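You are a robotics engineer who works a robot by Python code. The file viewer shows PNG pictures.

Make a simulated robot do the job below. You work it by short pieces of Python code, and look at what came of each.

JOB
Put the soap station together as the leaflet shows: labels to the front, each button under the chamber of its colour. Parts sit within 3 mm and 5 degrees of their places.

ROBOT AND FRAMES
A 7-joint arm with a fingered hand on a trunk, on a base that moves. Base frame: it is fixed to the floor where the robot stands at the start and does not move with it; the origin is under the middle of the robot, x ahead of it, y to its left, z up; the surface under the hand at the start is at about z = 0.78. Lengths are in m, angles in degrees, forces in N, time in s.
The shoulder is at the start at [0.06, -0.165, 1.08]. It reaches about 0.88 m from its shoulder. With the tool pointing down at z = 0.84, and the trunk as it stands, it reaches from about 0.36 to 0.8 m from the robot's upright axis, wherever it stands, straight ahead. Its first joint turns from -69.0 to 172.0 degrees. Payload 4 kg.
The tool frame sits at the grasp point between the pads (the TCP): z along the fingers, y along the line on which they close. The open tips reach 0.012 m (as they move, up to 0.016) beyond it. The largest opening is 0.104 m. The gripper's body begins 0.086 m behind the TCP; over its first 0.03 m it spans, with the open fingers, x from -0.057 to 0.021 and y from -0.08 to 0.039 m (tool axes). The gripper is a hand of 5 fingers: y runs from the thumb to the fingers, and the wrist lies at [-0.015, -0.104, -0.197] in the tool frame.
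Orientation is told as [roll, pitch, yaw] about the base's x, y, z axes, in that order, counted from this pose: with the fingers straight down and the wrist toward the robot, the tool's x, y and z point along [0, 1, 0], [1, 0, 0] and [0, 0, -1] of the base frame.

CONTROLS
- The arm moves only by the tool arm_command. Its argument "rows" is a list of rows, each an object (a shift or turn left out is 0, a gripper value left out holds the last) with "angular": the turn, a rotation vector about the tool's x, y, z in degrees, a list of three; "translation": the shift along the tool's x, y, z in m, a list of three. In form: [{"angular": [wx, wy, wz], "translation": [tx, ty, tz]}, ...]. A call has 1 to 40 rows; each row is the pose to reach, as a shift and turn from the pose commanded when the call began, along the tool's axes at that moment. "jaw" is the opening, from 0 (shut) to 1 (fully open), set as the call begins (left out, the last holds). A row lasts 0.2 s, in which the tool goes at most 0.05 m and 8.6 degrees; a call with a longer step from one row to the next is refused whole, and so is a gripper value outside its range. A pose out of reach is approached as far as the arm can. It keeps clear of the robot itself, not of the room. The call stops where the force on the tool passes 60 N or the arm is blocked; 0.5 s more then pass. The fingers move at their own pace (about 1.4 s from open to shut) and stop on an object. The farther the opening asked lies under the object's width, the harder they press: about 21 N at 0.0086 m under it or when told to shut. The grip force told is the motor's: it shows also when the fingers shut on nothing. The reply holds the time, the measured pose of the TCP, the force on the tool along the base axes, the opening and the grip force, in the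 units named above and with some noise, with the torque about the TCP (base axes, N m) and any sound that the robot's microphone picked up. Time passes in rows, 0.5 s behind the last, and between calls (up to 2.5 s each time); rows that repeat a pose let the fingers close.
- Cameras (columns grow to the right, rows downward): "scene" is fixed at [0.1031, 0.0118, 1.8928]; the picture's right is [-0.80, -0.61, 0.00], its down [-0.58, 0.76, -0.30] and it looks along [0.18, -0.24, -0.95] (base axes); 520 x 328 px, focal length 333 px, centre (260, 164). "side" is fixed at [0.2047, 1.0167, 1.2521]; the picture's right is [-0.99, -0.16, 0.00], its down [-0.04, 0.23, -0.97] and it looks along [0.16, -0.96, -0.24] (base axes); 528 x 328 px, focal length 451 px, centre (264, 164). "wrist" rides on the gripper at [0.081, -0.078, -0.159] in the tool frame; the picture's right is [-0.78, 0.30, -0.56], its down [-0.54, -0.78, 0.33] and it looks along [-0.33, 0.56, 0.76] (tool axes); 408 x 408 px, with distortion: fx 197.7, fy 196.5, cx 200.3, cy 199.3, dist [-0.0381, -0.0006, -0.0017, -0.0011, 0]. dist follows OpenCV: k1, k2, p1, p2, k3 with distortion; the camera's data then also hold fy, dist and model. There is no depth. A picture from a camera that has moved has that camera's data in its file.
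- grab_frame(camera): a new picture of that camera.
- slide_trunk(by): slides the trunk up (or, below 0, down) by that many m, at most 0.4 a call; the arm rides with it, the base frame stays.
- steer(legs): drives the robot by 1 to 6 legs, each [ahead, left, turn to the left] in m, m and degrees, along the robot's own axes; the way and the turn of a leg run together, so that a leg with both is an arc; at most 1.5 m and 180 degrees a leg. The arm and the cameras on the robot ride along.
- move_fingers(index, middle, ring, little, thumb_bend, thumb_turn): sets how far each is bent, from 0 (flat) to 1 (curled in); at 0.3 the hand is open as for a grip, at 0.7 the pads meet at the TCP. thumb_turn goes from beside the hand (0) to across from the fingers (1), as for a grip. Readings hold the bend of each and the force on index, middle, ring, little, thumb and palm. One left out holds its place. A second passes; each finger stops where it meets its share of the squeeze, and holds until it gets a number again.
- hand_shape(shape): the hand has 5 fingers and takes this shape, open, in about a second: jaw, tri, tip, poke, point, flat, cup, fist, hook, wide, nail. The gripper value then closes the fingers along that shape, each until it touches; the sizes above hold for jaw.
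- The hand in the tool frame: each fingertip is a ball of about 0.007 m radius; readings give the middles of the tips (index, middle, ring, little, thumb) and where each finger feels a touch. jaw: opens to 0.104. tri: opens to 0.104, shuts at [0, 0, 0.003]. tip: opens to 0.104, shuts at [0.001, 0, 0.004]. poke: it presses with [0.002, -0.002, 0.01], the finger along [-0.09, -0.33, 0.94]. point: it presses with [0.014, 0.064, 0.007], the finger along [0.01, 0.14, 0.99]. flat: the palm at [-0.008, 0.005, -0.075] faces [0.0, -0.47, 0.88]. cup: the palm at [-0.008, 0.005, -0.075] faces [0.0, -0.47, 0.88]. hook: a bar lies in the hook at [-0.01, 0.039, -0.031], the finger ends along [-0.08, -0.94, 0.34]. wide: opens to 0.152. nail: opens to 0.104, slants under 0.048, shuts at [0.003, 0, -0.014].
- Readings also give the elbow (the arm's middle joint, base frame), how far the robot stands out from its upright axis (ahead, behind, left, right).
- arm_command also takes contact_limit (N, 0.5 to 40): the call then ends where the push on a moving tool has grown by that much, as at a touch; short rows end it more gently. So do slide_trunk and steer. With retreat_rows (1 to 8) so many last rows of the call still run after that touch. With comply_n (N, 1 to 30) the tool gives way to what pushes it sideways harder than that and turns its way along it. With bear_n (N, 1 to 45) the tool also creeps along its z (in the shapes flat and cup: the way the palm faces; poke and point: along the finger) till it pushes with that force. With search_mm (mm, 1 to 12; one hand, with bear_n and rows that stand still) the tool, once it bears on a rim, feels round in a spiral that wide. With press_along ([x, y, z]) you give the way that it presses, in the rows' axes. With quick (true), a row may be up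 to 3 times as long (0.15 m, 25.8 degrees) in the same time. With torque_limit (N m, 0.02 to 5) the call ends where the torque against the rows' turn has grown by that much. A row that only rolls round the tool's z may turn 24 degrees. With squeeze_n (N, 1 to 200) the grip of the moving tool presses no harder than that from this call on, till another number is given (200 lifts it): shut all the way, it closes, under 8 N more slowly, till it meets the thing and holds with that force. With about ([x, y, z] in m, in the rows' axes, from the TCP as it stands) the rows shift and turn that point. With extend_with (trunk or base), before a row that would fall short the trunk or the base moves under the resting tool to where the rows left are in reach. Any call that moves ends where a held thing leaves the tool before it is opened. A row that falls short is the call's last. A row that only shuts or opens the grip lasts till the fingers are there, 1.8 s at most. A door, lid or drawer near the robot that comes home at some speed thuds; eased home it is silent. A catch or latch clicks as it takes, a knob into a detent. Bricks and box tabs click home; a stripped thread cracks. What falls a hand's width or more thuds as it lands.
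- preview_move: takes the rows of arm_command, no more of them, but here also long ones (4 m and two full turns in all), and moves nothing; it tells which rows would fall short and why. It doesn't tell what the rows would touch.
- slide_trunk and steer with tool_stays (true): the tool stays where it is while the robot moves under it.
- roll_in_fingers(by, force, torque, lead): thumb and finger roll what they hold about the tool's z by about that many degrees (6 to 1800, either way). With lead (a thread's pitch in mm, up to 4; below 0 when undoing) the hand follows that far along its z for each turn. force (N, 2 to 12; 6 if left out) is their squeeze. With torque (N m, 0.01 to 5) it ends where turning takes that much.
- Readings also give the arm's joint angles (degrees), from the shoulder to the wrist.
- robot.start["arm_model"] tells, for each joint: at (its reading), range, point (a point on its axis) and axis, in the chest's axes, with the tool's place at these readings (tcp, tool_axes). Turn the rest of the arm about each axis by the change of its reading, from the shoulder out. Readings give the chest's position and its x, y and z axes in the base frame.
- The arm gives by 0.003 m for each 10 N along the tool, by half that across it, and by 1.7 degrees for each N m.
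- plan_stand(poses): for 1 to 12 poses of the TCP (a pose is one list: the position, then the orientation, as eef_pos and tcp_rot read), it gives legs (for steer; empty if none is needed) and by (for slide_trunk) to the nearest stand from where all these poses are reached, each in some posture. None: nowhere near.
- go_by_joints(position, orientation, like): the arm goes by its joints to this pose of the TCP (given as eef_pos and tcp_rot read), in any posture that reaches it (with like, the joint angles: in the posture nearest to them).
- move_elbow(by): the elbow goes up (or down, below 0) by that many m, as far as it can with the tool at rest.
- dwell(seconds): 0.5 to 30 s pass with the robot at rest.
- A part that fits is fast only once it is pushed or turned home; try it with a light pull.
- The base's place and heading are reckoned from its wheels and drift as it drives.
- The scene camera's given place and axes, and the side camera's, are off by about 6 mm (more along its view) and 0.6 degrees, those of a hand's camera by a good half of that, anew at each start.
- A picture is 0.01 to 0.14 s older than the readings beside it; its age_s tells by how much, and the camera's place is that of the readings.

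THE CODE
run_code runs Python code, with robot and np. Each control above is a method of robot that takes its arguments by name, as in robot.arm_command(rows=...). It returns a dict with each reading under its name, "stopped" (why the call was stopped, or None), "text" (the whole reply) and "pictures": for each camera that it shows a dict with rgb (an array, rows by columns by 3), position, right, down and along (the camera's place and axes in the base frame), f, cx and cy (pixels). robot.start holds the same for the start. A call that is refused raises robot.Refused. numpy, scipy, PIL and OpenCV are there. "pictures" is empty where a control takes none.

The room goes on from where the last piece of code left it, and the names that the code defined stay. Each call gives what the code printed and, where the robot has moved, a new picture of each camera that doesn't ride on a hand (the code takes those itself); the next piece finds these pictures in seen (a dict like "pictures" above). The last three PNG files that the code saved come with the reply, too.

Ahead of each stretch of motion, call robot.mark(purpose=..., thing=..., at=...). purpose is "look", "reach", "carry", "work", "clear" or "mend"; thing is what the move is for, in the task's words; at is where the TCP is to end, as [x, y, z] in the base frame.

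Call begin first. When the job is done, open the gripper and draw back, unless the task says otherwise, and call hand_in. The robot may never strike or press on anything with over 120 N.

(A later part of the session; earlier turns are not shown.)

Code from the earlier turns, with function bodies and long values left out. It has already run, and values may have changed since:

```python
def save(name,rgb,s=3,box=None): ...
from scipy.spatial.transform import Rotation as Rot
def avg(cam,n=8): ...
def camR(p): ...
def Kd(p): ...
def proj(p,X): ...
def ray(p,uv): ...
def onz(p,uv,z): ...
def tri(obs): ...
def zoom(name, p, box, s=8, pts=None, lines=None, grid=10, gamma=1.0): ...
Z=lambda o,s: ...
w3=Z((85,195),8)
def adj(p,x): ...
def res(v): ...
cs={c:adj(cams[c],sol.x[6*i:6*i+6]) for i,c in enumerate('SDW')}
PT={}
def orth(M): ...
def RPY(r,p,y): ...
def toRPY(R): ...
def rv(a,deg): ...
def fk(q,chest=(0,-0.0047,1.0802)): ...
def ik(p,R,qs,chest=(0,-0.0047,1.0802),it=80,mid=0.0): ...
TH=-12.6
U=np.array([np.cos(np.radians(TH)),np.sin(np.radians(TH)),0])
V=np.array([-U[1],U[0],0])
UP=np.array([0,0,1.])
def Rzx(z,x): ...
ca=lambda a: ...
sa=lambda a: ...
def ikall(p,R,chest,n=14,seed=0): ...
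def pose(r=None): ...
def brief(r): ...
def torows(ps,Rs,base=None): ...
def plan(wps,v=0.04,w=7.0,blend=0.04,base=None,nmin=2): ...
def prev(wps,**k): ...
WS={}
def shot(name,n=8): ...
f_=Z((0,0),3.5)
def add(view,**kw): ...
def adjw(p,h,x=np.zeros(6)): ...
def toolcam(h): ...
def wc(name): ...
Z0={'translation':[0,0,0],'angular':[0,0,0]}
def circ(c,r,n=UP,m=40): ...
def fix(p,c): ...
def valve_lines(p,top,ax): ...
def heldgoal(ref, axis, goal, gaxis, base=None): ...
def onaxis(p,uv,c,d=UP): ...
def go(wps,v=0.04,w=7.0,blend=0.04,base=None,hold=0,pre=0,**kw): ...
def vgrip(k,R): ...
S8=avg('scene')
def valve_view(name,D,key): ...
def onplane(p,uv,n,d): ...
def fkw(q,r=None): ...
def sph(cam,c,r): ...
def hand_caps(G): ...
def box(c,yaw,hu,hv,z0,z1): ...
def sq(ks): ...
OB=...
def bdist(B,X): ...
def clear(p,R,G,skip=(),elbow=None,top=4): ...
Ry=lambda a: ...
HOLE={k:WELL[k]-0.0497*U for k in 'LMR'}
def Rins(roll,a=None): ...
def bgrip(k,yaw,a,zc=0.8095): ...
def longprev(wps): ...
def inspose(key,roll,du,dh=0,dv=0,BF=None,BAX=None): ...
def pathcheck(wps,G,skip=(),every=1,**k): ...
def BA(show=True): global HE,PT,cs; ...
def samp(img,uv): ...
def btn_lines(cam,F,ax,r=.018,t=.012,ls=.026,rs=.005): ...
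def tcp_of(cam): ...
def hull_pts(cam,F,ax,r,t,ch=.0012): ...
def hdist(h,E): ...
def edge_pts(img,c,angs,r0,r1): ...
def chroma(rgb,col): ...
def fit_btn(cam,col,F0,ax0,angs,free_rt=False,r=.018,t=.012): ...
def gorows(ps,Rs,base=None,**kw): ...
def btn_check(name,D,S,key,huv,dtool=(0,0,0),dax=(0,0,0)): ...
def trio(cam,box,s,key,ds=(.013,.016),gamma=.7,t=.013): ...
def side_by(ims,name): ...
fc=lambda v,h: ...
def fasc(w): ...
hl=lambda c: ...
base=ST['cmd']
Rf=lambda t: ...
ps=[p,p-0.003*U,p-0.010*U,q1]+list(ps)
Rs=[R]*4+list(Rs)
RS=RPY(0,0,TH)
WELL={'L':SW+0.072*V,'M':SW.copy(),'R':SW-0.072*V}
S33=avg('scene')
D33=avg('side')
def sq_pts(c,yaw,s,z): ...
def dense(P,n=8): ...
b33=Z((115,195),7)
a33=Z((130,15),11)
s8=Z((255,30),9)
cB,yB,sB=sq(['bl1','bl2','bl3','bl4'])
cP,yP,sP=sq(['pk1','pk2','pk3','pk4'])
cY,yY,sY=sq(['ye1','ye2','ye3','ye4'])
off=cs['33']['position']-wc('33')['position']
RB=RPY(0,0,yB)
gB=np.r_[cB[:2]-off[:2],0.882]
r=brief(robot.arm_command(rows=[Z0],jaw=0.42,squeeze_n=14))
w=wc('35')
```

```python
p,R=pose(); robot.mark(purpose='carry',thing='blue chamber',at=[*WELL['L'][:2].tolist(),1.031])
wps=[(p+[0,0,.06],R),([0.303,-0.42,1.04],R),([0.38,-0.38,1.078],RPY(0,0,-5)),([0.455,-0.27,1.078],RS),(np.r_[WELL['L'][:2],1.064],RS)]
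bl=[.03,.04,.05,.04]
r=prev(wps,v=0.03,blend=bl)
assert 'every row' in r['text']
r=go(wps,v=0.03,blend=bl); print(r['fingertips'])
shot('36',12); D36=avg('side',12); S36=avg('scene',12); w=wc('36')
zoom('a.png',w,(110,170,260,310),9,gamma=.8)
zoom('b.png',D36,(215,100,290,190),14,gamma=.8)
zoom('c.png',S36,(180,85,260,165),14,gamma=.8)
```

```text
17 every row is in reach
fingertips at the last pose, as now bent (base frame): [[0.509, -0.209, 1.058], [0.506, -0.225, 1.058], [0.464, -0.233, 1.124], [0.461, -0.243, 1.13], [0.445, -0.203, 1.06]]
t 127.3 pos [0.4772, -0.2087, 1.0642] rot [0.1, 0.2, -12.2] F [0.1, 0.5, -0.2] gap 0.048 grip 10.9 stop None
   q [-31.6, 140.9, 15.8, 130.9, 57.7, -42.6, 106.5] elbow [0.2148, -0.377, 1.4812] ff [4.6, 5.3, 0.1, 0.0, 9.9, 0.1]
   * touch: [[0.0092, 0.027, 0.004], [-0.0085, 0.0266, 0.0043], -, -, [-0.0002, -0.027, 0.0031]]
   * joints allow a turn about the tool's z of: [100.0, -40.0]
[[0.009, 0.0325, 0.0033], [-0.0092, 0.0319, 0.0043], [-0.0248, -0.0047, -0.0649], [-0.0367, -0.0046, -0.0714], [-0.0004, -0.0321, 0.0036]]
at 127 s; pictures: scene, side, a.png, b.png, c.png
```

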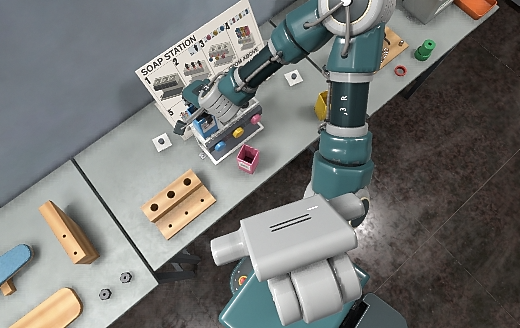

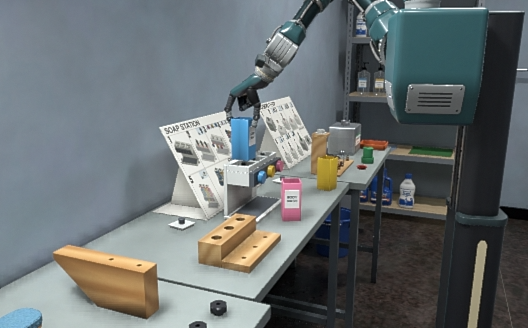

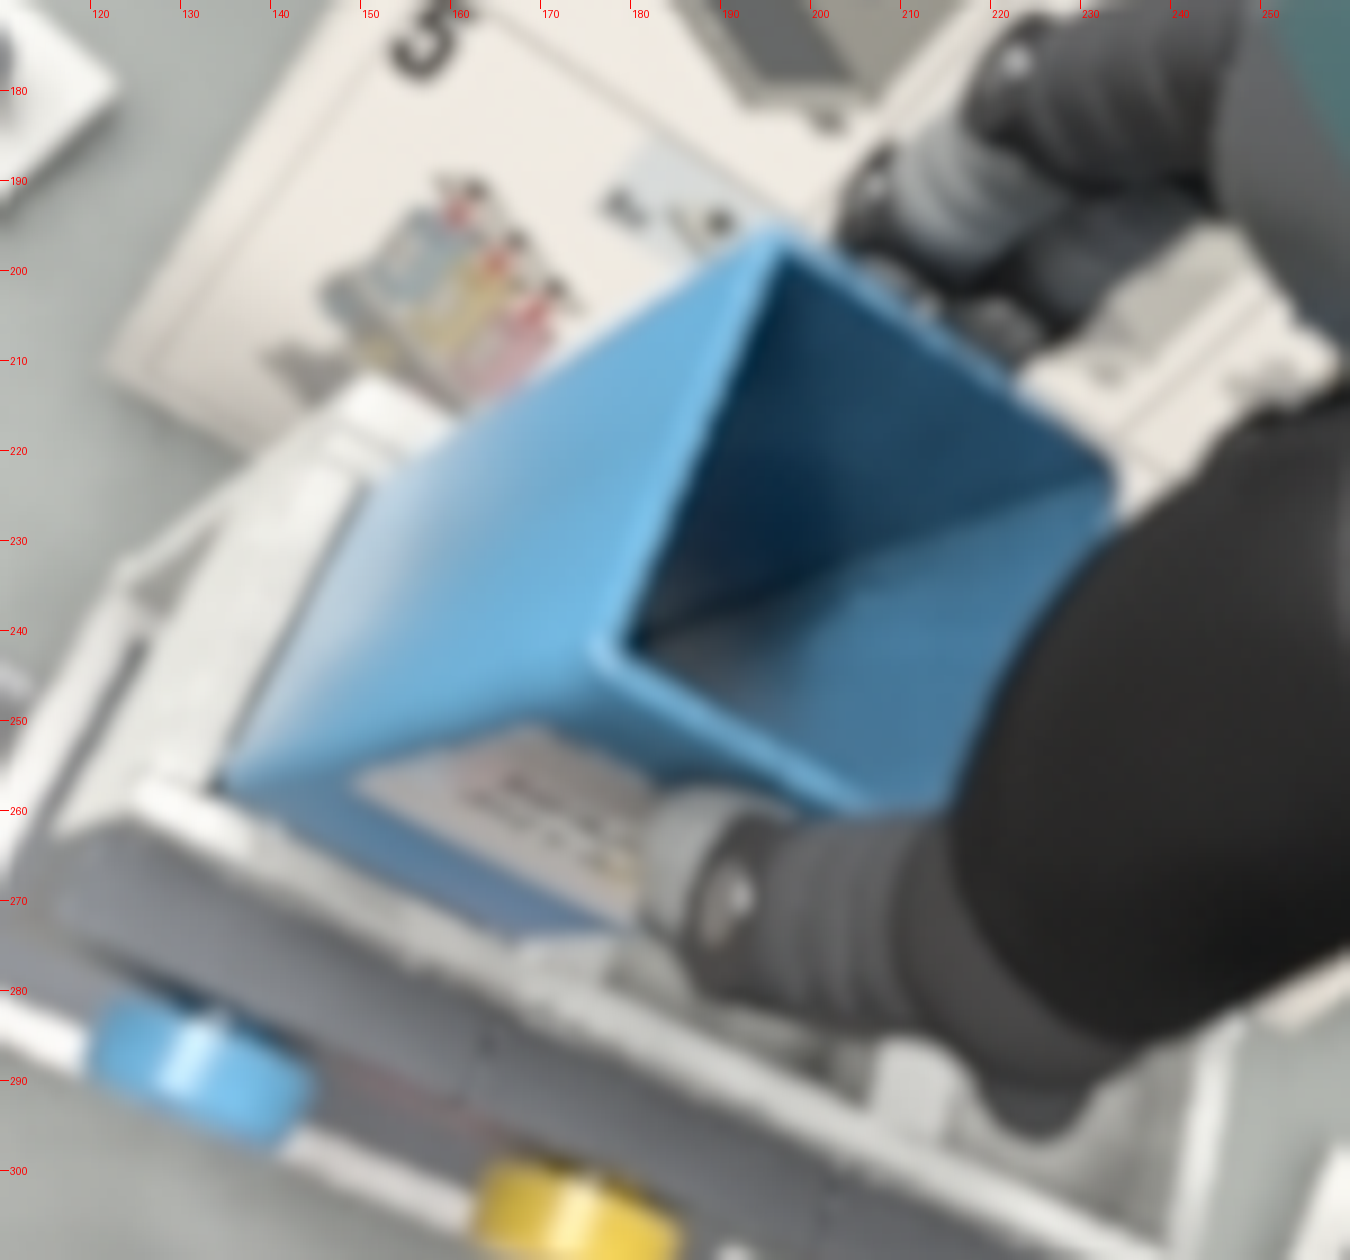

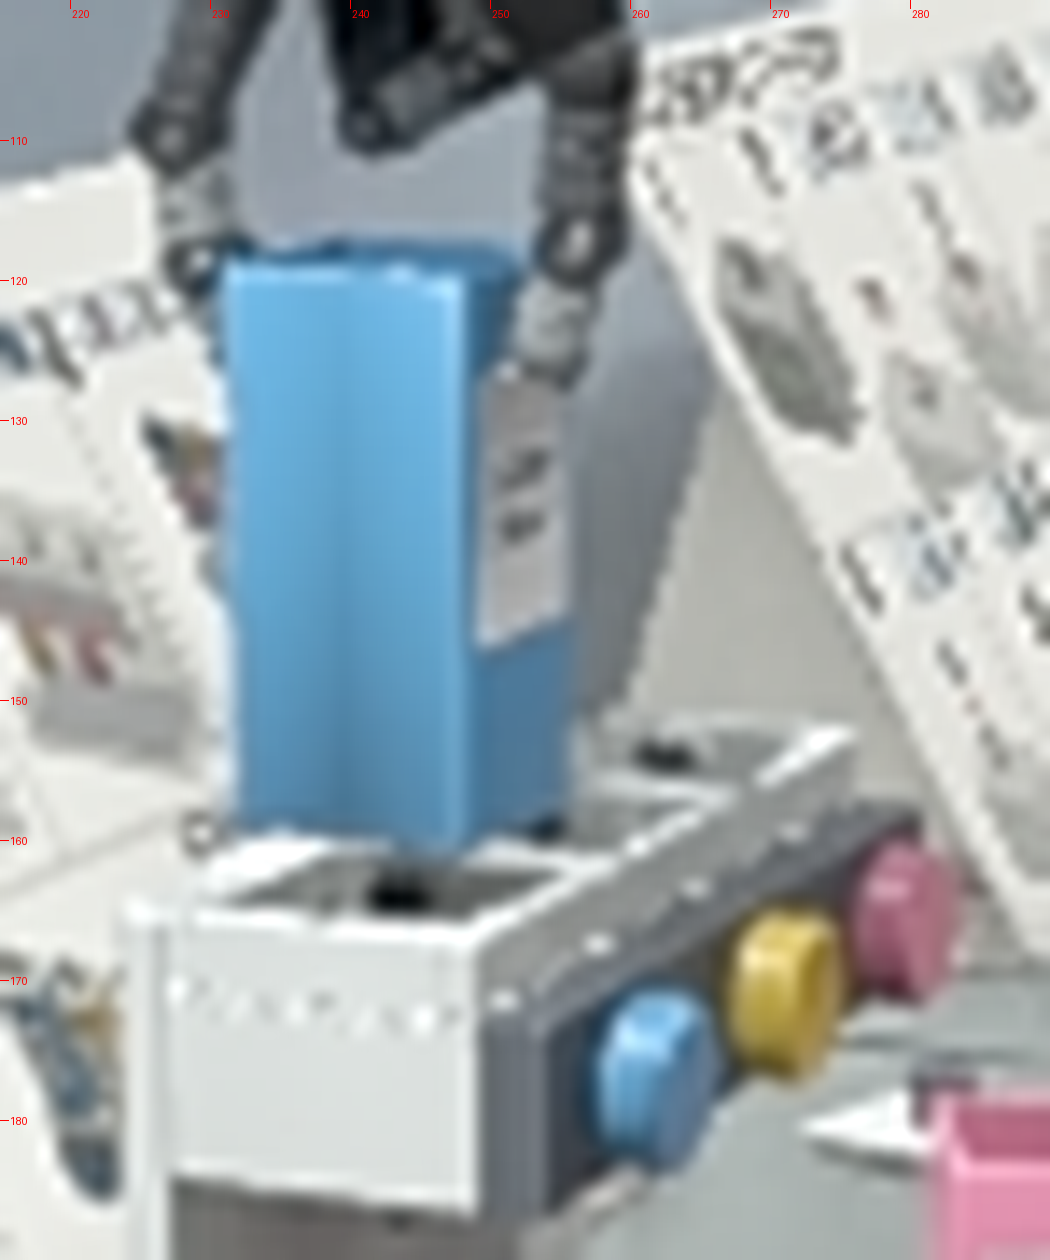

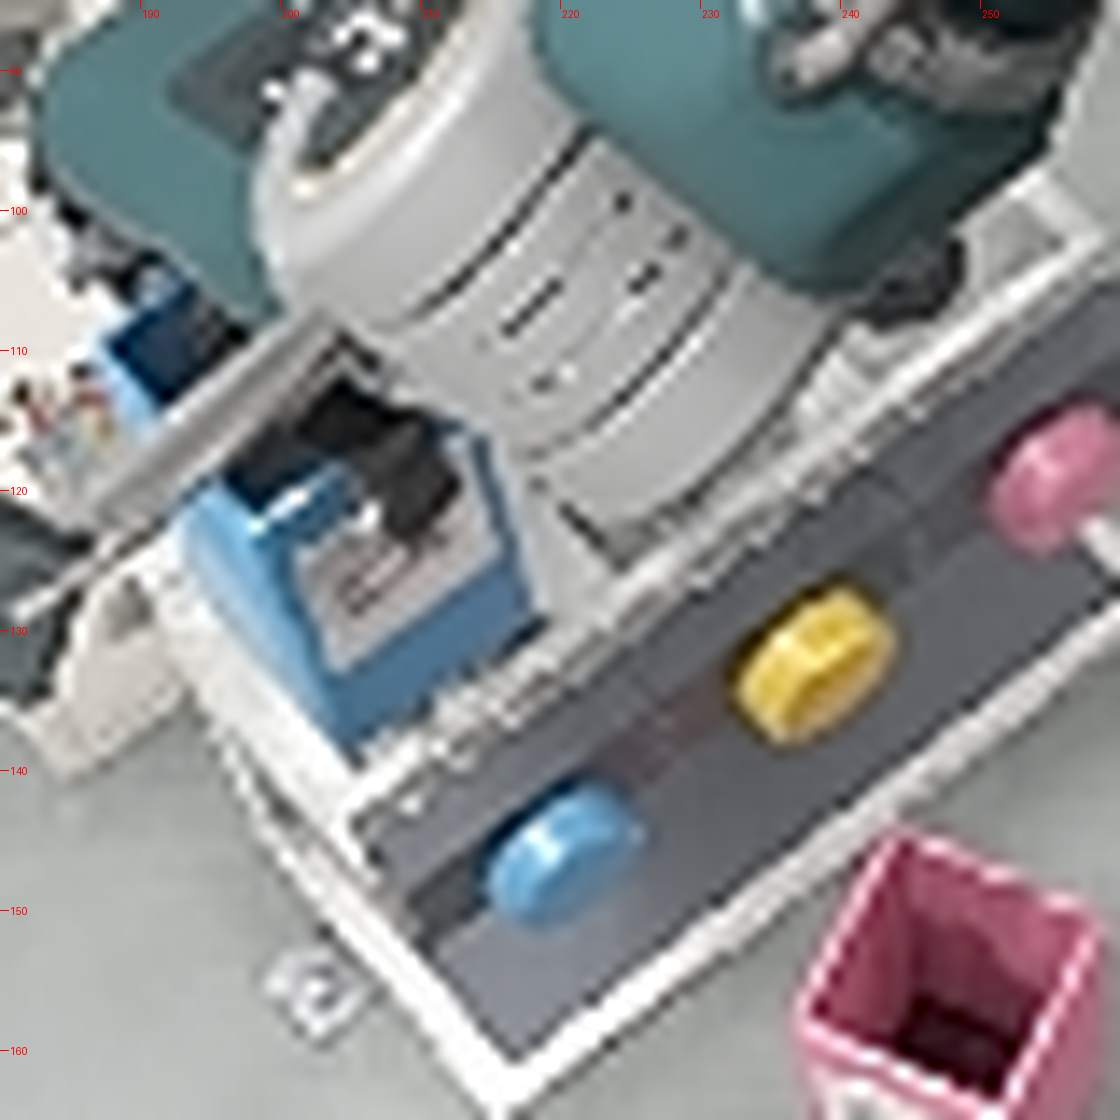

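```python
import inspect
print(pose())
print(list(OB.keys()))
print({k:np.round(v,4).tolist() for k,v in PT.items()})
print(list(WS.keys()))
```

```text
(array([ 0.4772, -0.2087,  1.0642]), array([[ 0.2113,  0.9774, -0.003 ],
       [ 0.9774, -0.2113,  0.0024],
       [ 0.0017, -0.0035, -1.    ]]))
['table', 'step', 'board', 'house', 'fascia', 'pink', 'blue', 'yel', 'btnM', 'btnR', 'btnL']
{'BL': [0.5297, -0.186, 0.9466], 'BR': [0.481, -0.3945, 0.9473], 'FR': [0.4058, -0.3793, 0.9467], 'FL': [0.4528, -0.1684, 0.9468], 'hL': [0.4303, -0.2004, 0.9106], 'hM': [0.4143, -0.2706, 0.911], 'hR': [0.3979, -0.3409, 0.9111], 'pFL': [0.4288, -0.1621, 0.7904], 'pFR': [0.3808, -0.3754, 0.7893], 'wL': [0.4781, -0.2106, 0.9272], 'wM': [0.4623, -0.2809, 0.9274], 'wR': [0.4461, -0.3509, 0.9268], 'pk1': [0.3608, -0.202, 0.8961], 'pk2': [0.3088, -0.2129, 0.8957], 'pk3': [0.3193, -0.265, 0.8951], 'pk4': [0.3721, -0.2538, 0.8952], 'bl1': [0.3035, -0.3879, 0.8969], 'bl2': [0.2509, -0.3883, 0.8978], 'bl3': [0.2509, -0.4418, 0.8956], 'bl4': [0.3049, -0.4422, 0.8945], 'ye1': [0.2365, -0.5231, 0.8939], 'ye2': [0.2103, -0.5672, 0.8951], 'ye3': [0.2562, -0.5922, 0.8974], 'yeb1': [0.2369, -0.522, 0.7809], 'lidB1': [0.4514, -0.5918, 0.7916], 'lidB2': [0.4036, -0.5673, 0.7882], 'lidB3': [0.3783, -0.6165, 0.7887], 'lidB4': [0.4247, -0.6386, 0.7943], 'lidBk': [0.4142, -0.6039, 0.8031], 'lidCk': [0.5753, -0.6675, 0.7955], 'lidC2': [0.5375, -0.6728, 0.7803], 'lidC3': [0.5751, -0.7033, 0.7884], 'lidA1': [0.6694, -0.0967, 0.7908], 'lidA2': [0.6188, -0.0757, 0.789], 'lidA3': [0.5985, -0.1269, 0.7904], 'lidAk': [0.6325, -0.1108, 0.805], 'lfTL': [0.7216, -0.1968, 1.0474], 'lfTR': [0.6275, -0.6079, 1.0476], 'lfBR': [0.4805, -0.5744, 0.7866], 'lfBL': [0.5757, -0.1646, 0.7825], 'wd1': [0.4733, -0.0939, 0.8372], 'wd2':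 [0.4158, -0.0812, 0.8362], 'wd3': [0.5175, 0.1012, 0.8379], 'wd4': [0.4596, 0.1135, 0.8372], 'wd5': [0.3476, -0.0657, 0.7982], 'wd6': [0.391, 0.1297, 0.7986], 'v1t': [0.452, -0.0533, 0.8606], 'v3t': [0.4812, 0.0735, 0.8596], 'v1f': [0.4521, -0.053, 0.8403], 'v2f': [0.466, 0.0104, 0.8401], 'v3f': [0.4805, 0.0736, 0.8397], 'bB': [0.3839, -0.0378, 0.8132], 'bP': [0.398, 0.0255, 0.8129], 'bY': [0.4126, 0.089, 0.8131], 'v2t': [0.4666, 0.0101, 0.8603], 'lidA4': [0.6466, -0.1465, 0.7933], 'mFL': [0.4347, -0.1727, 0.7943], 'mFR': [0.3904, -0.3668, 0.7949], 'iL1': [0.5114, -0.19, 0.9459], 'iL2': [0.4573, -0.1784, 0.9473], 'iM1': [0.4958, -0.2599, 0.9467], 'iM2': [0.4424, -0.2484, 0.9463], 'iM4': [0.4829, -0.3139, 0.9469], 'iR1': [0.4795, -0.3302, 0.9476], 'iR2': [0.4266, -0.3185, 0.9466], 'iR3': [0.412, -0.3726, 0.9484], 'iL3': [0.4456, -0.2328, 0.948], 'iL4': [0.4982, -0.2439, 0.9464], 'iR4': [0.4674, -0.3845, 0.9467], 'fTL': [0.4375, -0.1659, 0.9299], 'fBL': [0.4381, -0.166, 0.8909], 'fBR': [0.3907, -0.3751, 0.8906], 'fTR': [0.3909, -0.3751, 0.9302], 'ye4': [0.2824, -0.5485, 0.8939]}
['0', '1', '2', '3', '4', '5', '6', '7', '8', '9', '10', '11', '12', '13', '14', '15', '16', '17', '18', '19', '20', '21', '22', '23', '24', '25', '26', '27', '28', '29', '30', '31', '32', '33', '34', '35', '36']
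at 127 s; pictures: none, as the robot has not moved
```

```python
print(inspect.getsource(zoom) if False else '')
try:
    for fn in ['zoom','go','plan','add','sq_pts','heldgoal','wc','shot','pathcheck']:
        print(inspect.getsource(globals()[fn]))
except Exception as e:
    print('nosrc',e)
w=wc('36')
print({k:(np.round(v,4) if not isinstance(v,np.ndarray) or v.size<10 else v.shape) for k,v in w.items() if k!='rgb' and not isinstance(v,str)})
print(WELL)
wl=sq_pts(np.array(WELL['L'][:2]),TH,0.0553,0.9475)
print(wl)
zoom('a.png',w,(110,170,260,300),s=7,lines=[dense(np.vstack([wl,wl[:1]]))])
```

```text
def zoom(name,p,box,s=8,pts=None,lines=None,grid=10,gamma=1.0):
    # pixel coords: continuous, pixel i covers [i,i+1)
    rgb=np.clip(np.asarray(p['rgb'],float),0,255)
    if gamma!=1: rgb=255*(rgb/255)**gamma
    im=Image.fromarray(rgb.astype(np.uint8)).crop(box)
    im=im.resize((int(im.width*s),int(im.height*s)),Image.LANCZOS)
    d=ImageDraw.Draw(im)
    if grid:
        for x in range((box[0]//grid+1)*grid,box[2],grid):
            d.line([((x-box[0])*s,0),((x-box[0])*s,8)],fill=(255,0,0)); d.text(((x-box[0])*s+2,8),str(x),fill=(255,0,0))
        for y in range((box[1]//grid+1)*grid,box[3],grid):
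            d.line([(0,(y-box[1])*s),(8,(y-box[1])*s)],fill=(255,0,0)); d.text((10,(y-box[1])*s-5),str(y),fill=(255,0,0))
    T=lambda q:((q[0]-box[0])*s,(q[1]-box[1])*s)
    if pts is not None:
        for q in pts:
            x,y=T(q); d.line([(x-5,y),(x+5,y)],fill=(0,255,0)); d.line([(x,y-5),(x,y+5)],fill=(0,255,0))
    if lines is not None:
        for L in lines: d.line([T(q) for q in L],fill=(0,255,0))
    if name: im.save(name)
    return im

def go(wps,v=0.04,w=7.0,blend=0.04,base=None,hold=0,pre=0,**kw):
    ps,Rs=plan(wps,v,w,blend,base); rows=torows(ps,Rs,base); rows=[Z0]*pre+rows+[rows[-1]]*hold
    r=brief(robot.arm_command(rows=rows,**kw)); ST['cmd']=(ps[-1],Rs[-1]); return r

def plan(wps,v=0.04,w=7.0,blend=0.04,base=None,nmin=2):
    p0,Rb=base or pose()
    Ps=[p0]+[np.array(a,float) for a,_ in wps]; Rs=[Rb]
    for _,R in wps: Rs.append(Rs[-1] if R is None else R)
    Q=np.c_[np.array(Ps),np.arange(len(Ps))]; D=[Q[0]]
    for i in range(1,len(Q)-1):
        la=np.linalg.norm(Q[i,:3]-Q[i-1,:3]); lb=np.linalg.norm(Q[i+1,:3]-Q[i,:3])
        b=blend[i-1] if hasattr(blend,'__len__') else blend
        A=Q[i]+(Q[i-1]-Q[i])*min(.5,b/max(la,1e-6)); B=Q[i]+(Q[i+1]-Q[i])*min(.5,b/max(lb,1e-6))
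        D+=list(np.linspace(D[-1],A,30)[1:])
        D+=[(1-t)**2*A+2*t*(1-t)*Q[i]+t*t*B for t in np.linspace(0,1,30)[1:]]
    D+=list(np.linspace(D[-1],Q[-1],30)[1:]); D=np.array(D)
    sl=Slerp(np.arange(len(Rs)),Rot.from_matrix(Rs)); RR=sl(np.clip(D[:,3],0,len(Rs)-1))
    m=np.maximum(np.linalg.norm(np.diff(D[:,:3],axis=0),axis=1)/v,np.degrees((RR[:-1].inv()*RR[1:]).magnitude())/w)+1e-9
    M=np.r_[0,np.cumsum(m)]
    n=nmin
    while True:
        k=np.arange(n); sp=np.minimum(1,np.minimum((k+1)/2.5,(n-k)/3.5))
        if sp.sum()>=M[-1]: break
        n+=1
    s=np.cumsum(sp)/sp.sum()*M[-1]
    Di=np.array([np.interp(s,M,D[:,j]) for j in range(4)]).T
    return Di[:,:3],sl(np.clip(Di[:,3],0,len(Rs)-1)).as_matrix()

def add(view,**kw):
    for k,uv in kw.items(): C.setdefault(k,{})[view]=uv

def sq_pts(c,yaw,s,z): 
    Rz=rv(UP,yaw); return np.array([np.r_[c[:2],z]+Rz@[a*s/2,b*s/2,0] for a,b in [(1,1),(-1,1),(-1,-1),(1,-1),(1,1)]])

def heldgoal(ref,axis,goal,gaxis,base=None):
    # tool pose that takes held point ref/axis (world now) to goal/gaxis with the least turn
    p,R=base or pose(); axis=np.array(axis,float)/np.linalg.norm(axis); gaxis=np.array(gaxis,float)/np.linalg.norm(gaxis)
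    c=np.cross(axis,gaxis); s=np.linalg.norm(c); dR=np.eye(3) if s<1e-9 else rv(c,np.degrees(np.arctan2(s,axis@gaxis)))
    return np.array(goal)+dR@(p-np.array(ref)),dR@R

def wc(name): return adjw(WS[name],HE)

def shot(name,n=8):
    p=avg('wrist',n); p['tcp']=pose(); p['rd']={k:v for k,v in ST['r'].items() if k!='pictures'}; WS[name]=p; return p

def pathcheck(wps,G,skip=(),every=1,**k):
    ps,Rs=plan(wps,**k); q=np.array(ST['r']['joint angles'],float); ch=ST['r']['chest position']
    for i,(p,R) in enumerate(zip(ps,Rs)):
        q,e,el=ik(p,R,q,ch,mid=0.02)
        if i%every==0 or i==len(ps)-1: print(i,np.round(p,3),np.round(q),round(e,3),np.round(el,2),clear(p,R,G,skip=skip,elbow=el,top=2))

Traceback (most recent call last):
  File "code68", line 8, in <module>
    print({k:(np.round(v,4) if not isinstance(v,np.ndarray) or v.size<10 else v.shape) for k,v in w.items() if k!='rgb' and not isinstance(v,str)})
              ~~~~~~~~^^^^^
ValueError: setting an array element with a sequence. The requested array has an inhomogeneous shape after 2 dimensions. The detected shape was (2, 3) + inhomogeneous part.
at 127 s; pictures: none, as the robot has not moved
```

```python
w=wc('36')
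print(WELL)
wl=sq_pts(np.array(WELL['L'][:2]),TH,0.0553,0.9475)
print(wl)
p,R=pose()
def chamber_lines(c,yaw,zb,zt,s=0.052):
    b=sq_pts(np.array(c),yaw,s,zb); t=sq_pts(np.array(c),yaw,s,zt)
    return [dense(b),dense(t)]+[dense(np.array([b[i],t[i]])) for i in range(4)]
L=[proj(w,dense(wl))]
zoom('a.png',w,(110,170,260,300),s=7)
zoom('b.png',w,(110,170,260,300),s=7,lines=L+[proj(w,x) for x in chamber_lines(p[:2],-12.2,p[2]-0.1008,p[2]+0.0135)])
zoom('c.png',w,(0,0,408,408),s=2.4,grid=50)
```

```text
{'L': array([ 0.4779, -0.2105,  0.9269]), 'M': array([ 0.4622, -0.2808,  0.9269]), 'R': array([ 0.4465, -0.351 ,  0.9269])}
[[ 0.5109 -0.1895  0.9475]
 [ 0.4569 -0.1775  0.9475]
 [ 0.4449 -0.2314  0.9475]
 [ 0.4988 -0.2435  0.9475]
 [ 0.5109 -0.1895  0.9475]]
at 127 s; pictures: a.png, b.png, c.png
```

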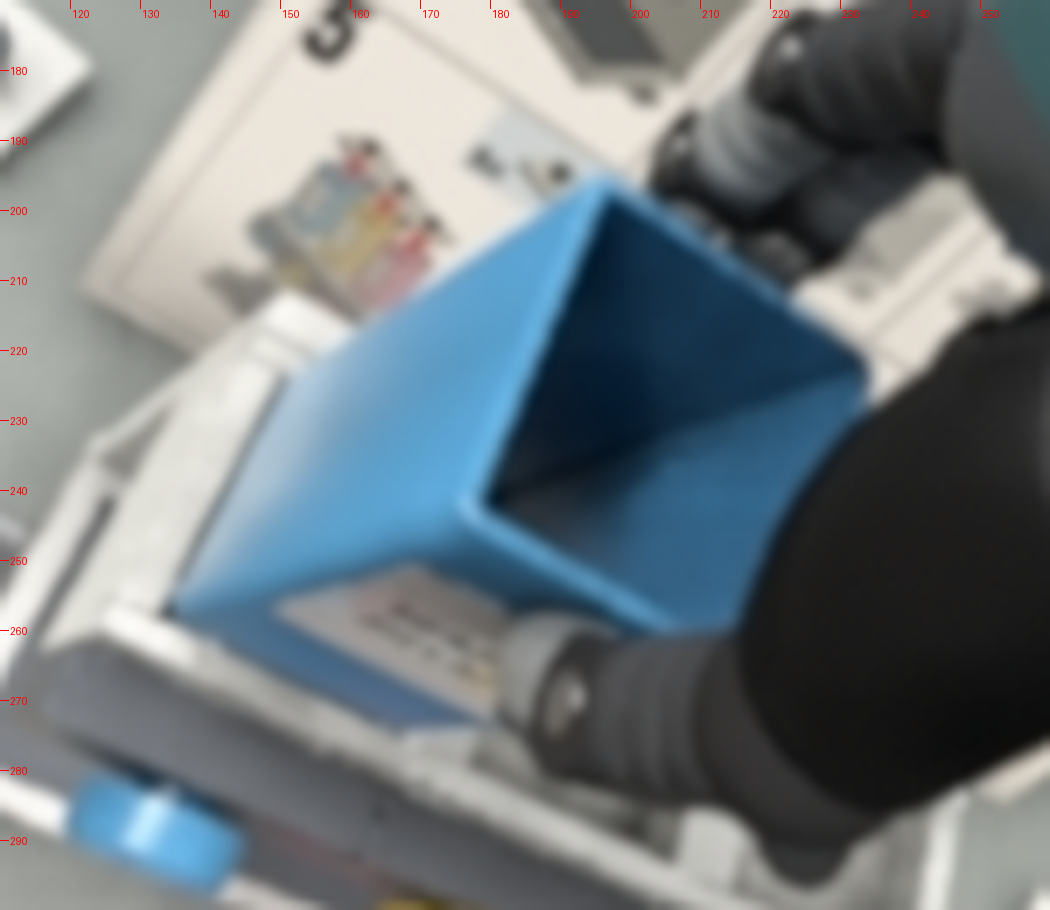

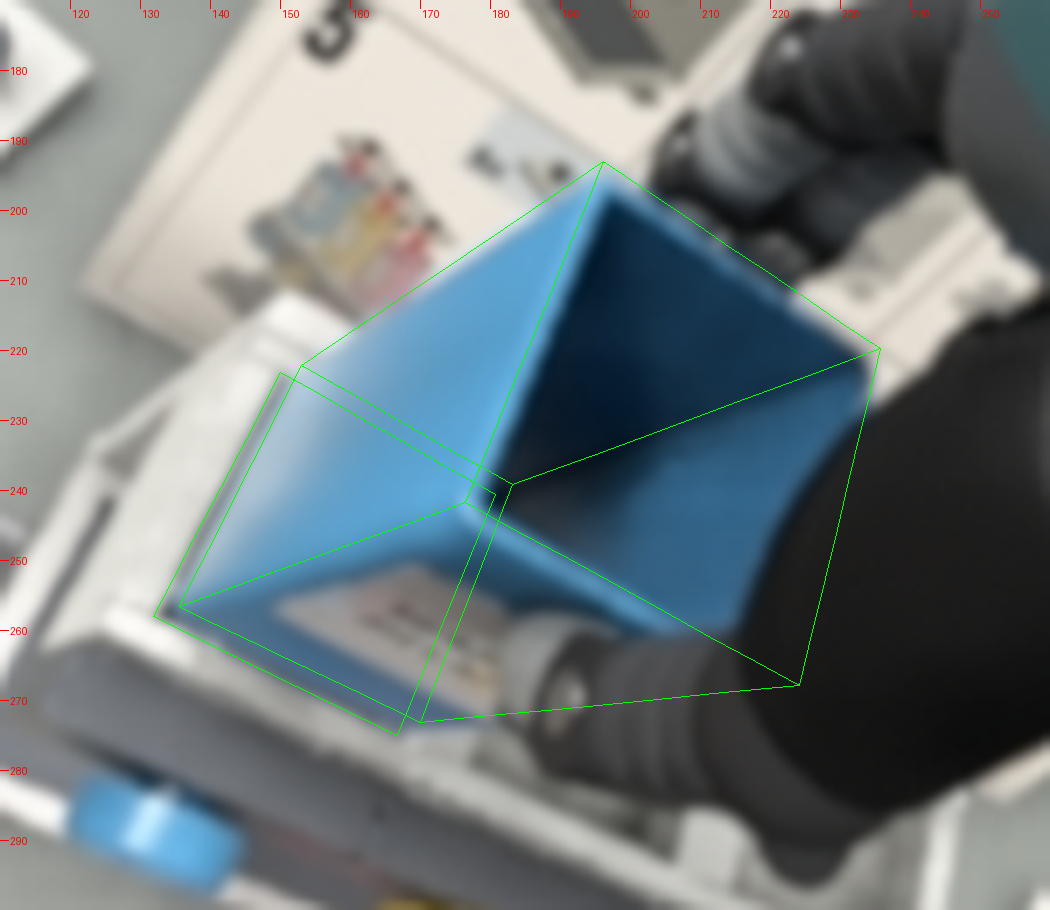

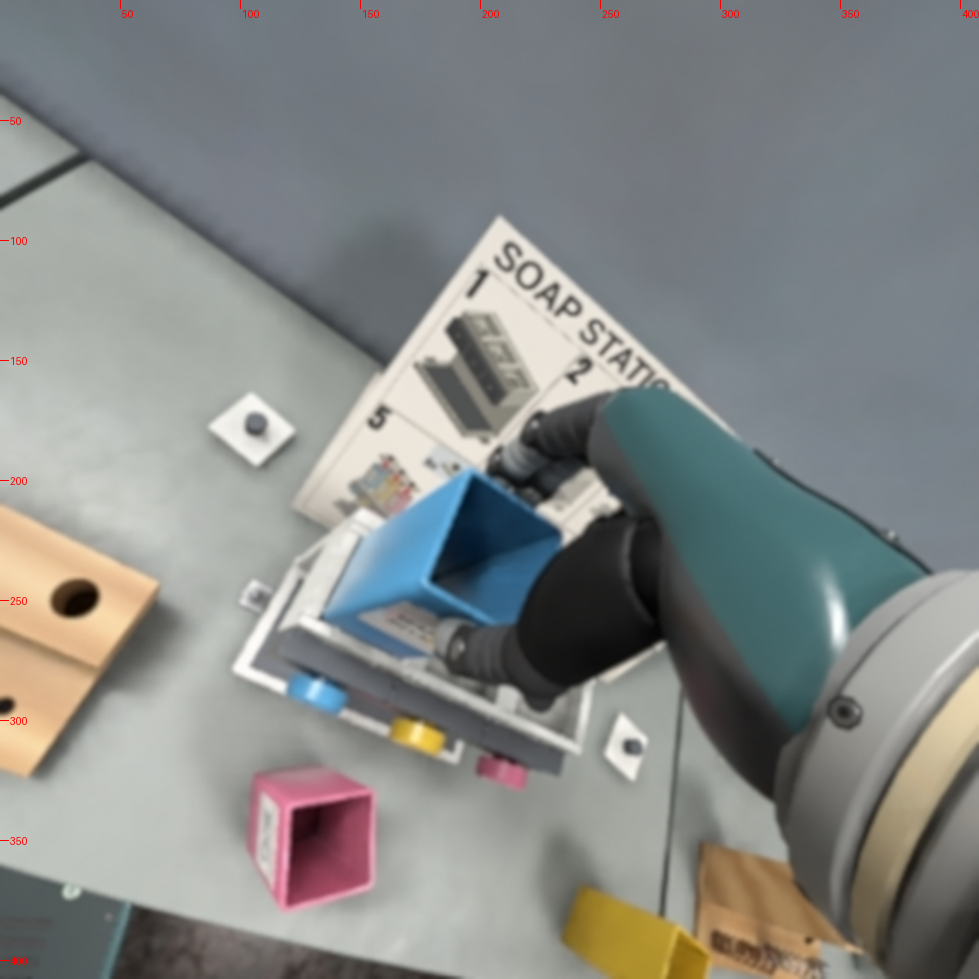

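```python
from scipy.optimize import least_squares
def fitch(w,obs,c0,yaw0,zb0,H=0.1135,s=0.052,sig=0.6,szp=0.001):
    # obs: dict key 'b0'..'b3','t0'..'t3' ; corner order: (+u,+v),(-u,+v),(-u,-v),(+u,-v)
    sg=[(1,1),(-1,1),(-1,-1),(1,-1)]
    def model(x):
        Rm=Rot.from_rotvec(np.radians([x[3],x[4],0])).as_matrix()@rv(UP,x[5]); out={}
        for i,(a,b) in enumerate(sg):
            out['b%d'%i]=x[:3]+Rm@[a*x[6]/2,b*x[6]/2,0]; out['t%d'%i]=x[:3]+Rm@[a*x[6]/2,b*x[6]/2,H]
        return out,Rm
    def res(x):
        m,_=model(x); r=[]
        for k,uv in obs.items(): r+=list((np.ravel(proj(w,m[k]))-uv)/sig)
        r+=[(x[2]-zb0)/szp,x[3]/1.5,x[4]/1.5,(x[6]-s)/0.001]
        return r
    o=least_squares(res,np.r_[c0[:2],zb0,0,0,yaw0,s],x_scale=[.001,.001,.001,1,1,1,.001]); m,Rm=model(o.x)
    print('fit',np.round(o.x,4),'res',np.round(o.fun,1))
    return o.x,m,Rm
obs=dict(b1=(134.5,257.3),b2=(167.3,274.5),b0=(152,224),t0=(196,194.7),t1=(175,242.5),t3=(234,222))
x,m,Rm=fitch(w,obs,p,-12.2,p[2]-0.1008)
d=x[:3]-WELL['L']; print('u,v offset',d@U,d@V)
for k,uv in dict(iL1=(150.3,223.3),iL2=(133.3,258)).items():
    q=onz(w,uv,0.9475); print(k,np.round(q,4),(q-WELL['L'])@U,(q-WELL['L'])@V)
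def mlines(m):
    o=[dense(np.array([m['b%d'%(i%4)] for i in range(5)])),dense(np.array([m['t%d'%(i%4)] for i in range(5)]))]
    return o+[dense(np.array([m['b%d'%i],m['t%d'%i]])) for i in range(4)]
print(type(D36),type(S36))
cD=D36 if isinstance(D36,dict) else None
for nm,cam in (('a.png',D36),('b.png',S36)):
    c=np.ravel(proj(cam,x[:3]+[0,0,0.04])); bx=(int(c[0]-40),int(c[1]-40),int(c[0]+40),int(c[1]+40))
    side_by([zoom(None,cam,bx,s=8),zoom(None,cam,bx,s=8,lines=[proj(cam,l) for l in mlines(m)+[dense(wl)]])],nm)
```

```text
fit [  0.4748  -0.2068   0.9634   0.4633   0.3988 -13.5384   0.0512] res [-0.7  0.1  0.8  0.2  0.2 -0.6 -0.6  0.4  0.3 -0.4  0.2  0.3 -0.   0.3  0.3 -0.8]
u,v offset -0.003780878383681082 0.0029160612818479883
iL1 [[ 0.5108 -0.1898  0.9475]] [0.0277] [0.0274]
iL2 [[ 0.4574 -0.1792  0.9475]] [-0.0268] [0.026]
<class 'dict'> <class 'dict'>
at 127 s; pictures: a.png, b.png
```

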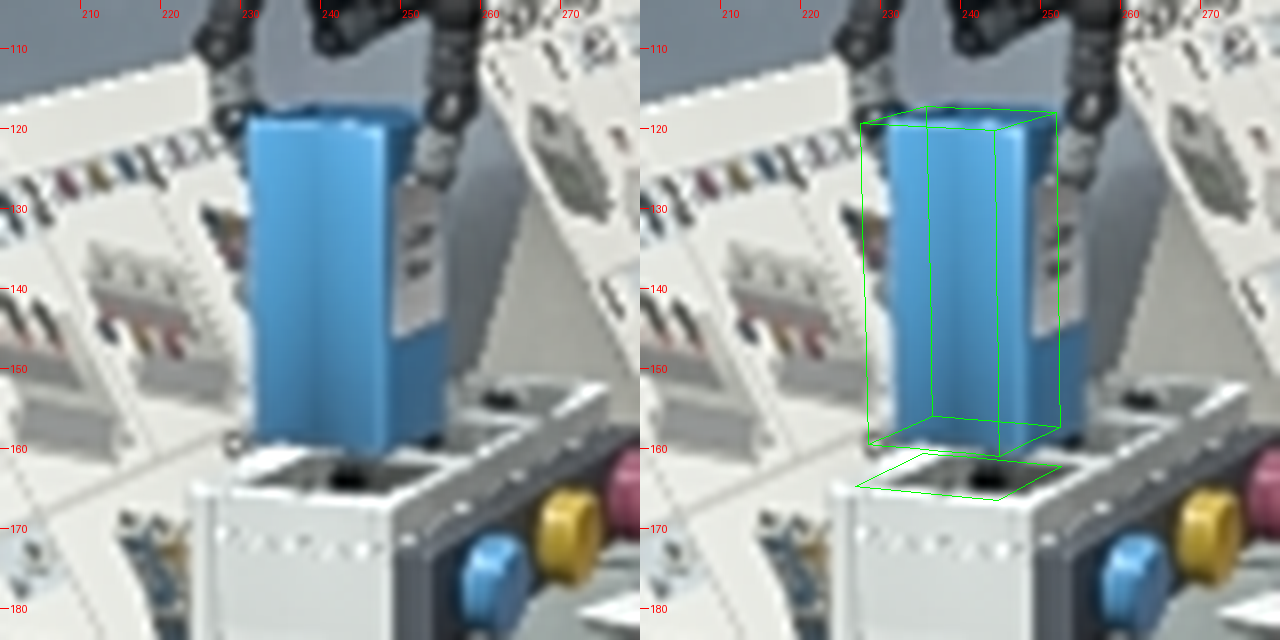

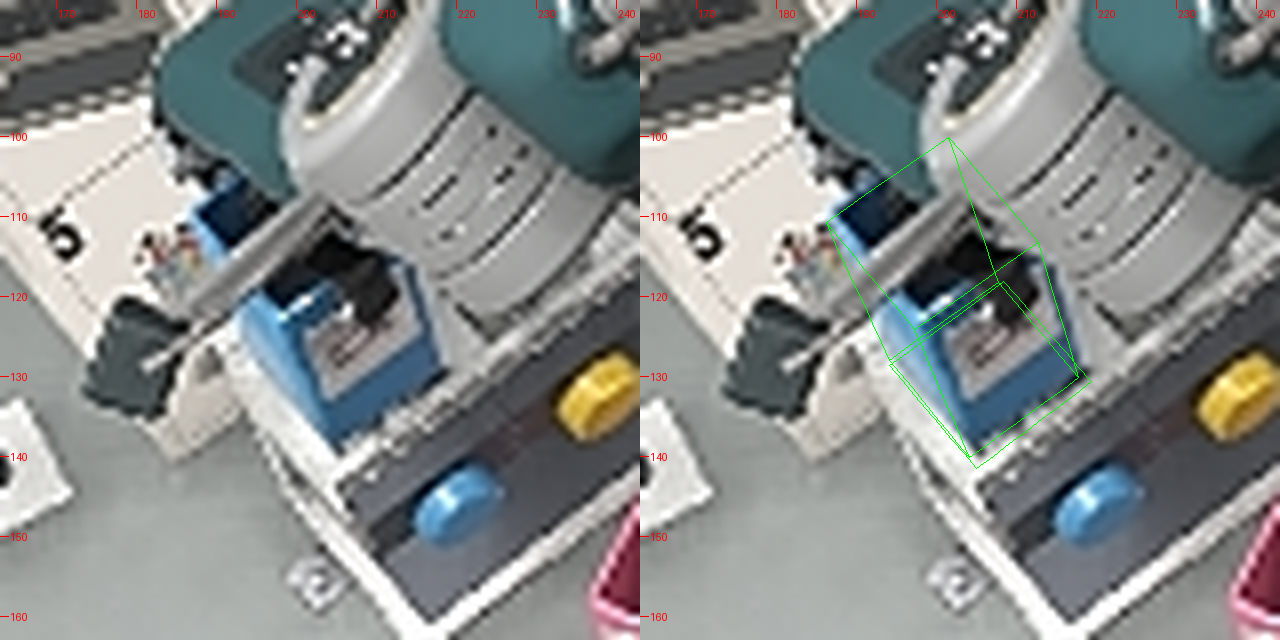

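```python
cD=fix(D36,'D'); cS=fix(S36,'S')
for nm,cam in (('a.png',cD),('b.png',cS)):
    c=np.ravel(proj(cam,x[:3]+[0,0,0.04])); bx=(int(c[0]-30),int(c[1]-35),int(c[0]+30),int(c[1]+35))
    side_by([zoom(None,cam,bx,s=11),zoom(None,cam,bx,s=11,lines=[proj(cam,l) for l in mlines(m)+[dense(wl)]])],nm)
side_by([zoom(None,w,(118,205,180,285),s=11,gamma=1.3),zoom(None,w,(118,205,180,285),s=11,lines=[proj(w,l) for l in mlines(m)+[dense(wl)]])],'c.png')
```

```text
at 127 s; pictures: a.png, b.png, c.png
```

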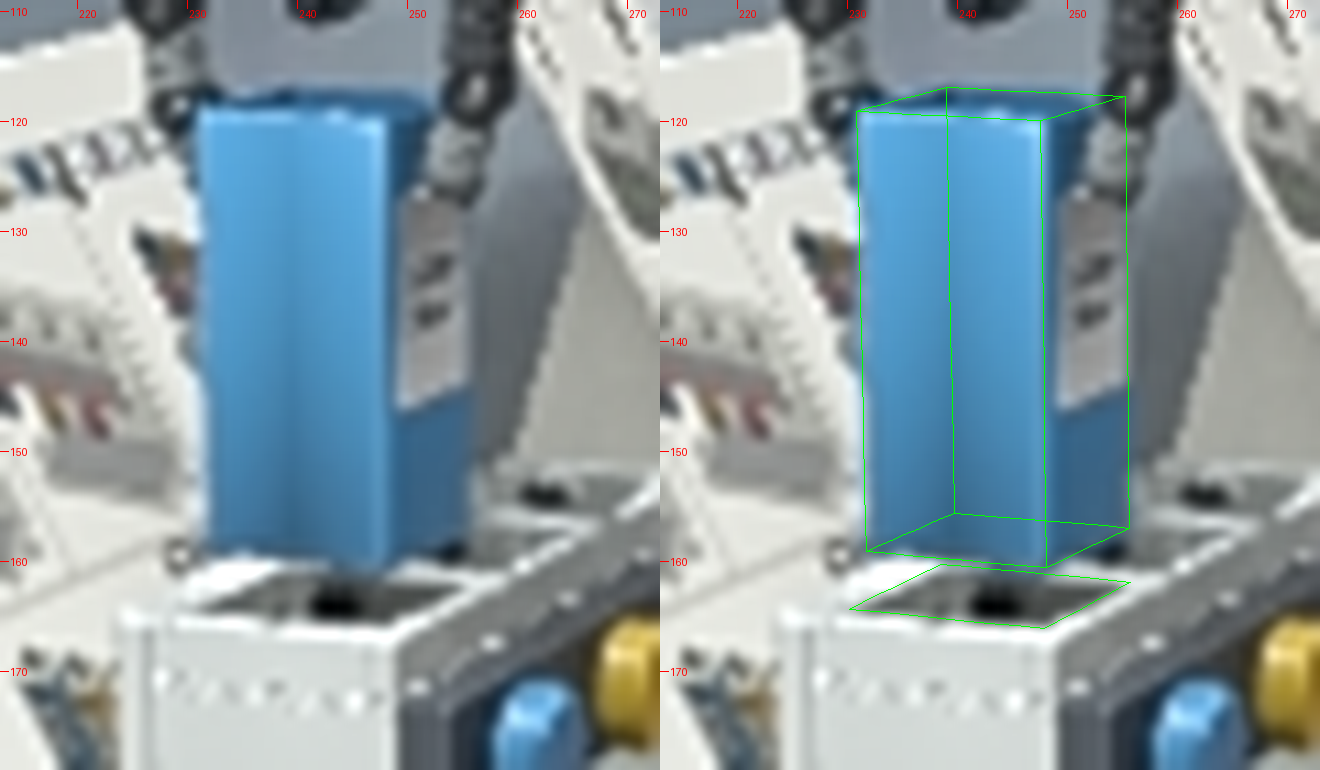

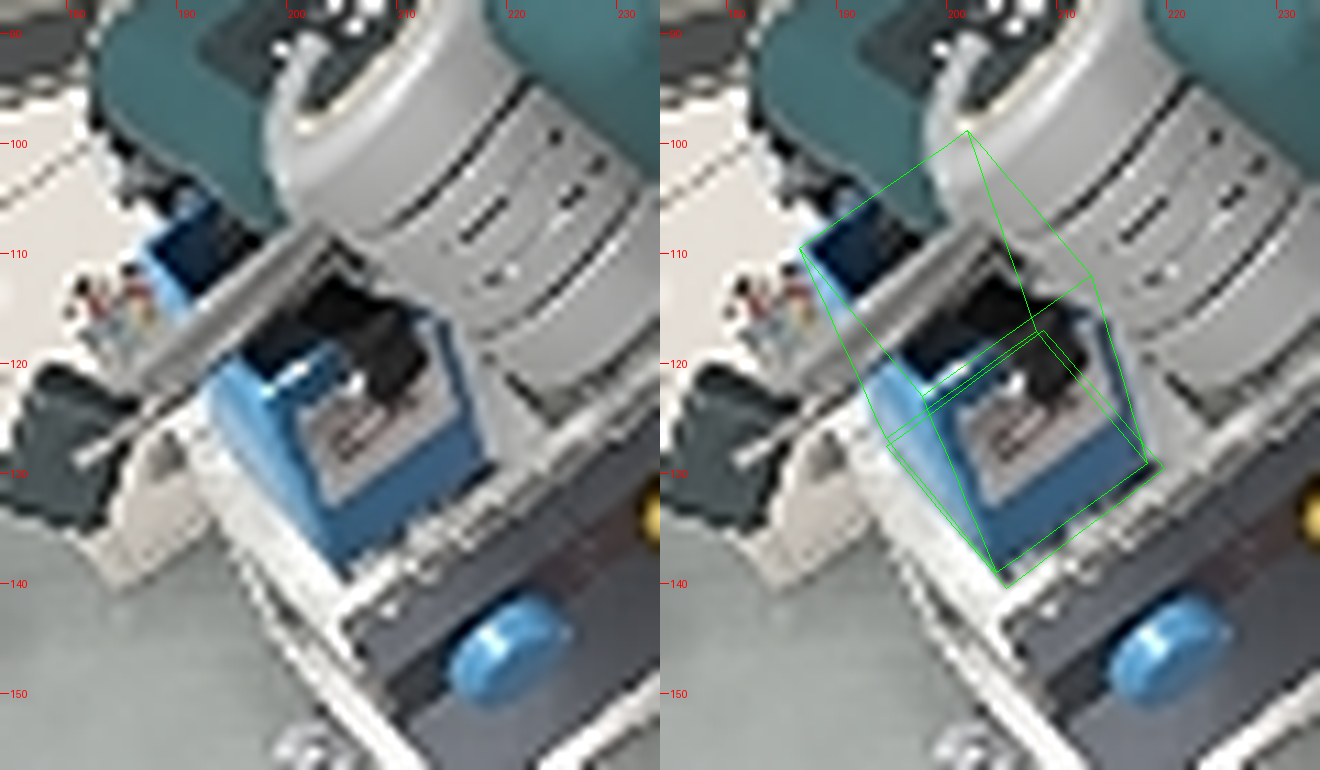

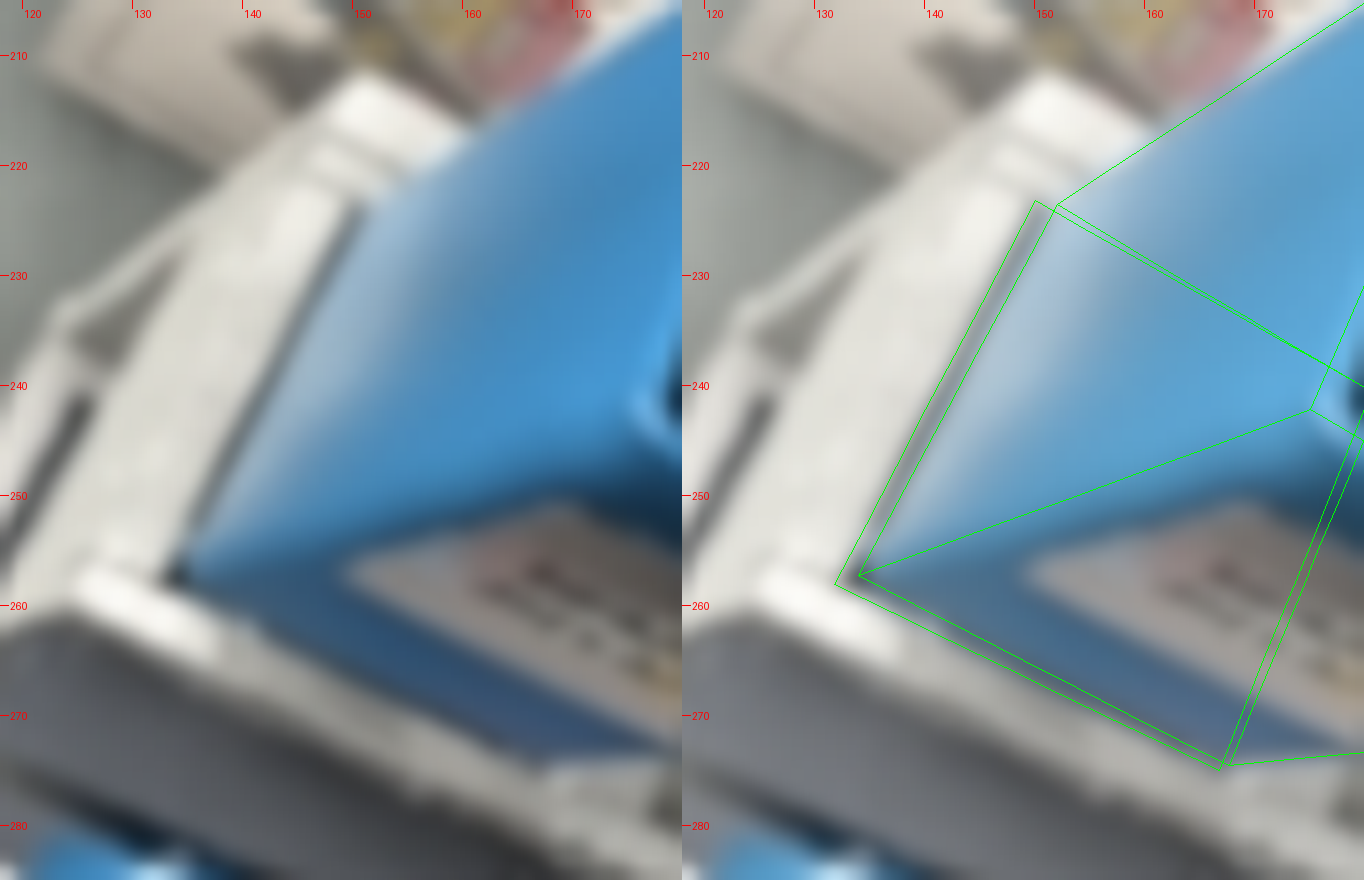

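```python
p,R=pose(); foot=x[:3].copy()
dR=rv(UP,0.8)@Rot.from_rotvec(np.radians([-0.25,-0.2,0])).as_matrix()
gfoot=foot+0.0039*U-0.0033*V
pg=gfoot+dR@(p-foot); Rg=dR@R
print(pg,toRPY(Rg))
robot.mark(purpose='carry',thing='blue chamber',at=[float(pg[0]),float(pg[1]),1.031])
r=go([(pg+[0,0,-0.007],Rg),(pg+[0,0,-0.037],Rg)],v=0.004,w=1.0,blend=0.003,contact_limit=6)
print(r['text'])
shot('37'); D37=fix(avg('side',6),'D'); S37=fix(avg('scene',6),'S')
w=wc('37')
zoom('a.png',w,(110,170,260,300),s=7)
c=np.ravel(proj(D37,np.r_[gfoot[:2],0.98])); bx=(int(c[0]-35),int(c[1]-40),int(c[0]+35),int(c[1]+35))
zoom('b.png',D37,bx,s=11)
```

```text
[ 0.48   -0.2123  1.0642] [ -0.1021  -0.0483 -11.4003]
t 130.2 pos [0.4787, -0.215, 1.0324] rot [-0.1, -0.2, -11.9] F [0.7, 1.1, 1.2] gap 0.0485 grip 11.3 stop stopped in row 12: the force on the tool changed by as much as was asked; the commanded pose now lies on the row's line, as far along as the tool got
   q [-40.5, 133.5, 21.5, 130.0, 51.0, -48.8, 105.0] elbow [0.2327, -0.4032, 1.4325] ff [4.8, 5.6, 0.1, 0.0, 10.1, 0.0]
   * touch: [[0.0089, 0.0275, 0.0043], [-0.0078, 0.0274, 0.0039], -, -, [0.0005, -0.0267, 0.0023]]
   * joints allow a turn about the tool's z of: [100.0, -50.0]
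time_s: 130.2
eef_pos: [0.4787, -0.215, 1.0324]
tcp_rot: [-0.1, -0.2, -11.9]
ft_force: [0.7, 1.1, 1.2]
ft_torque: [0.04, 0.02, 0.01]
finger_gap: 0.0485
grip_force: 11.3
shape: tri
bend: [0.51, 0.51, 1.0, 1.0, 0.52, 1.0]
finger forces: [4.8, 5.6, 0.1, 0.0, 10.1, 0.0]
fingertips: [[0.009, 0.0325, 0.0033], [-0.0089, 0.0309, 0.0038], [-0.0248, -0.0047, -0.0649], [-0.0367, -0.0046, -0.0714], [0.0014, -0.0319, 0.0036]]
touch: [[0.0089, 0.0275, 0.0043], [-0.0078, 0.0274, 0.0039], -, -, [0.0005, -0.0267, 0.0023]]
joint angles: [-40.5, 133.5, 21.5, 130.0, 51.0, -48.8, 105.0]
elbow: [0.2327, -0.4032, 1.4325]
joints allow a turn about the tool's z of: [100.0, -50.0]
trunk travel left (down, up): [-0.758, 0.152]
robot x, y, heading: [-0.0001, 0.0011, 0.2]
stands out: [0.544, 0.24, 0.24, 0.49]
chest position: [0.0018, -0.0031, 1.2629]
chest axes: [[1.0, 0.0001, -0.0019], [-0.0001, 1.0, 0.0027], [0.0019, -0.0027, 1.0]]
stopped in row 12: the force on the tool changed by as much as was asked; the commanded pose now lies on the row's line, as far along as the tool got
at 130 s; pictures: scene, side, a.png, b.png
```

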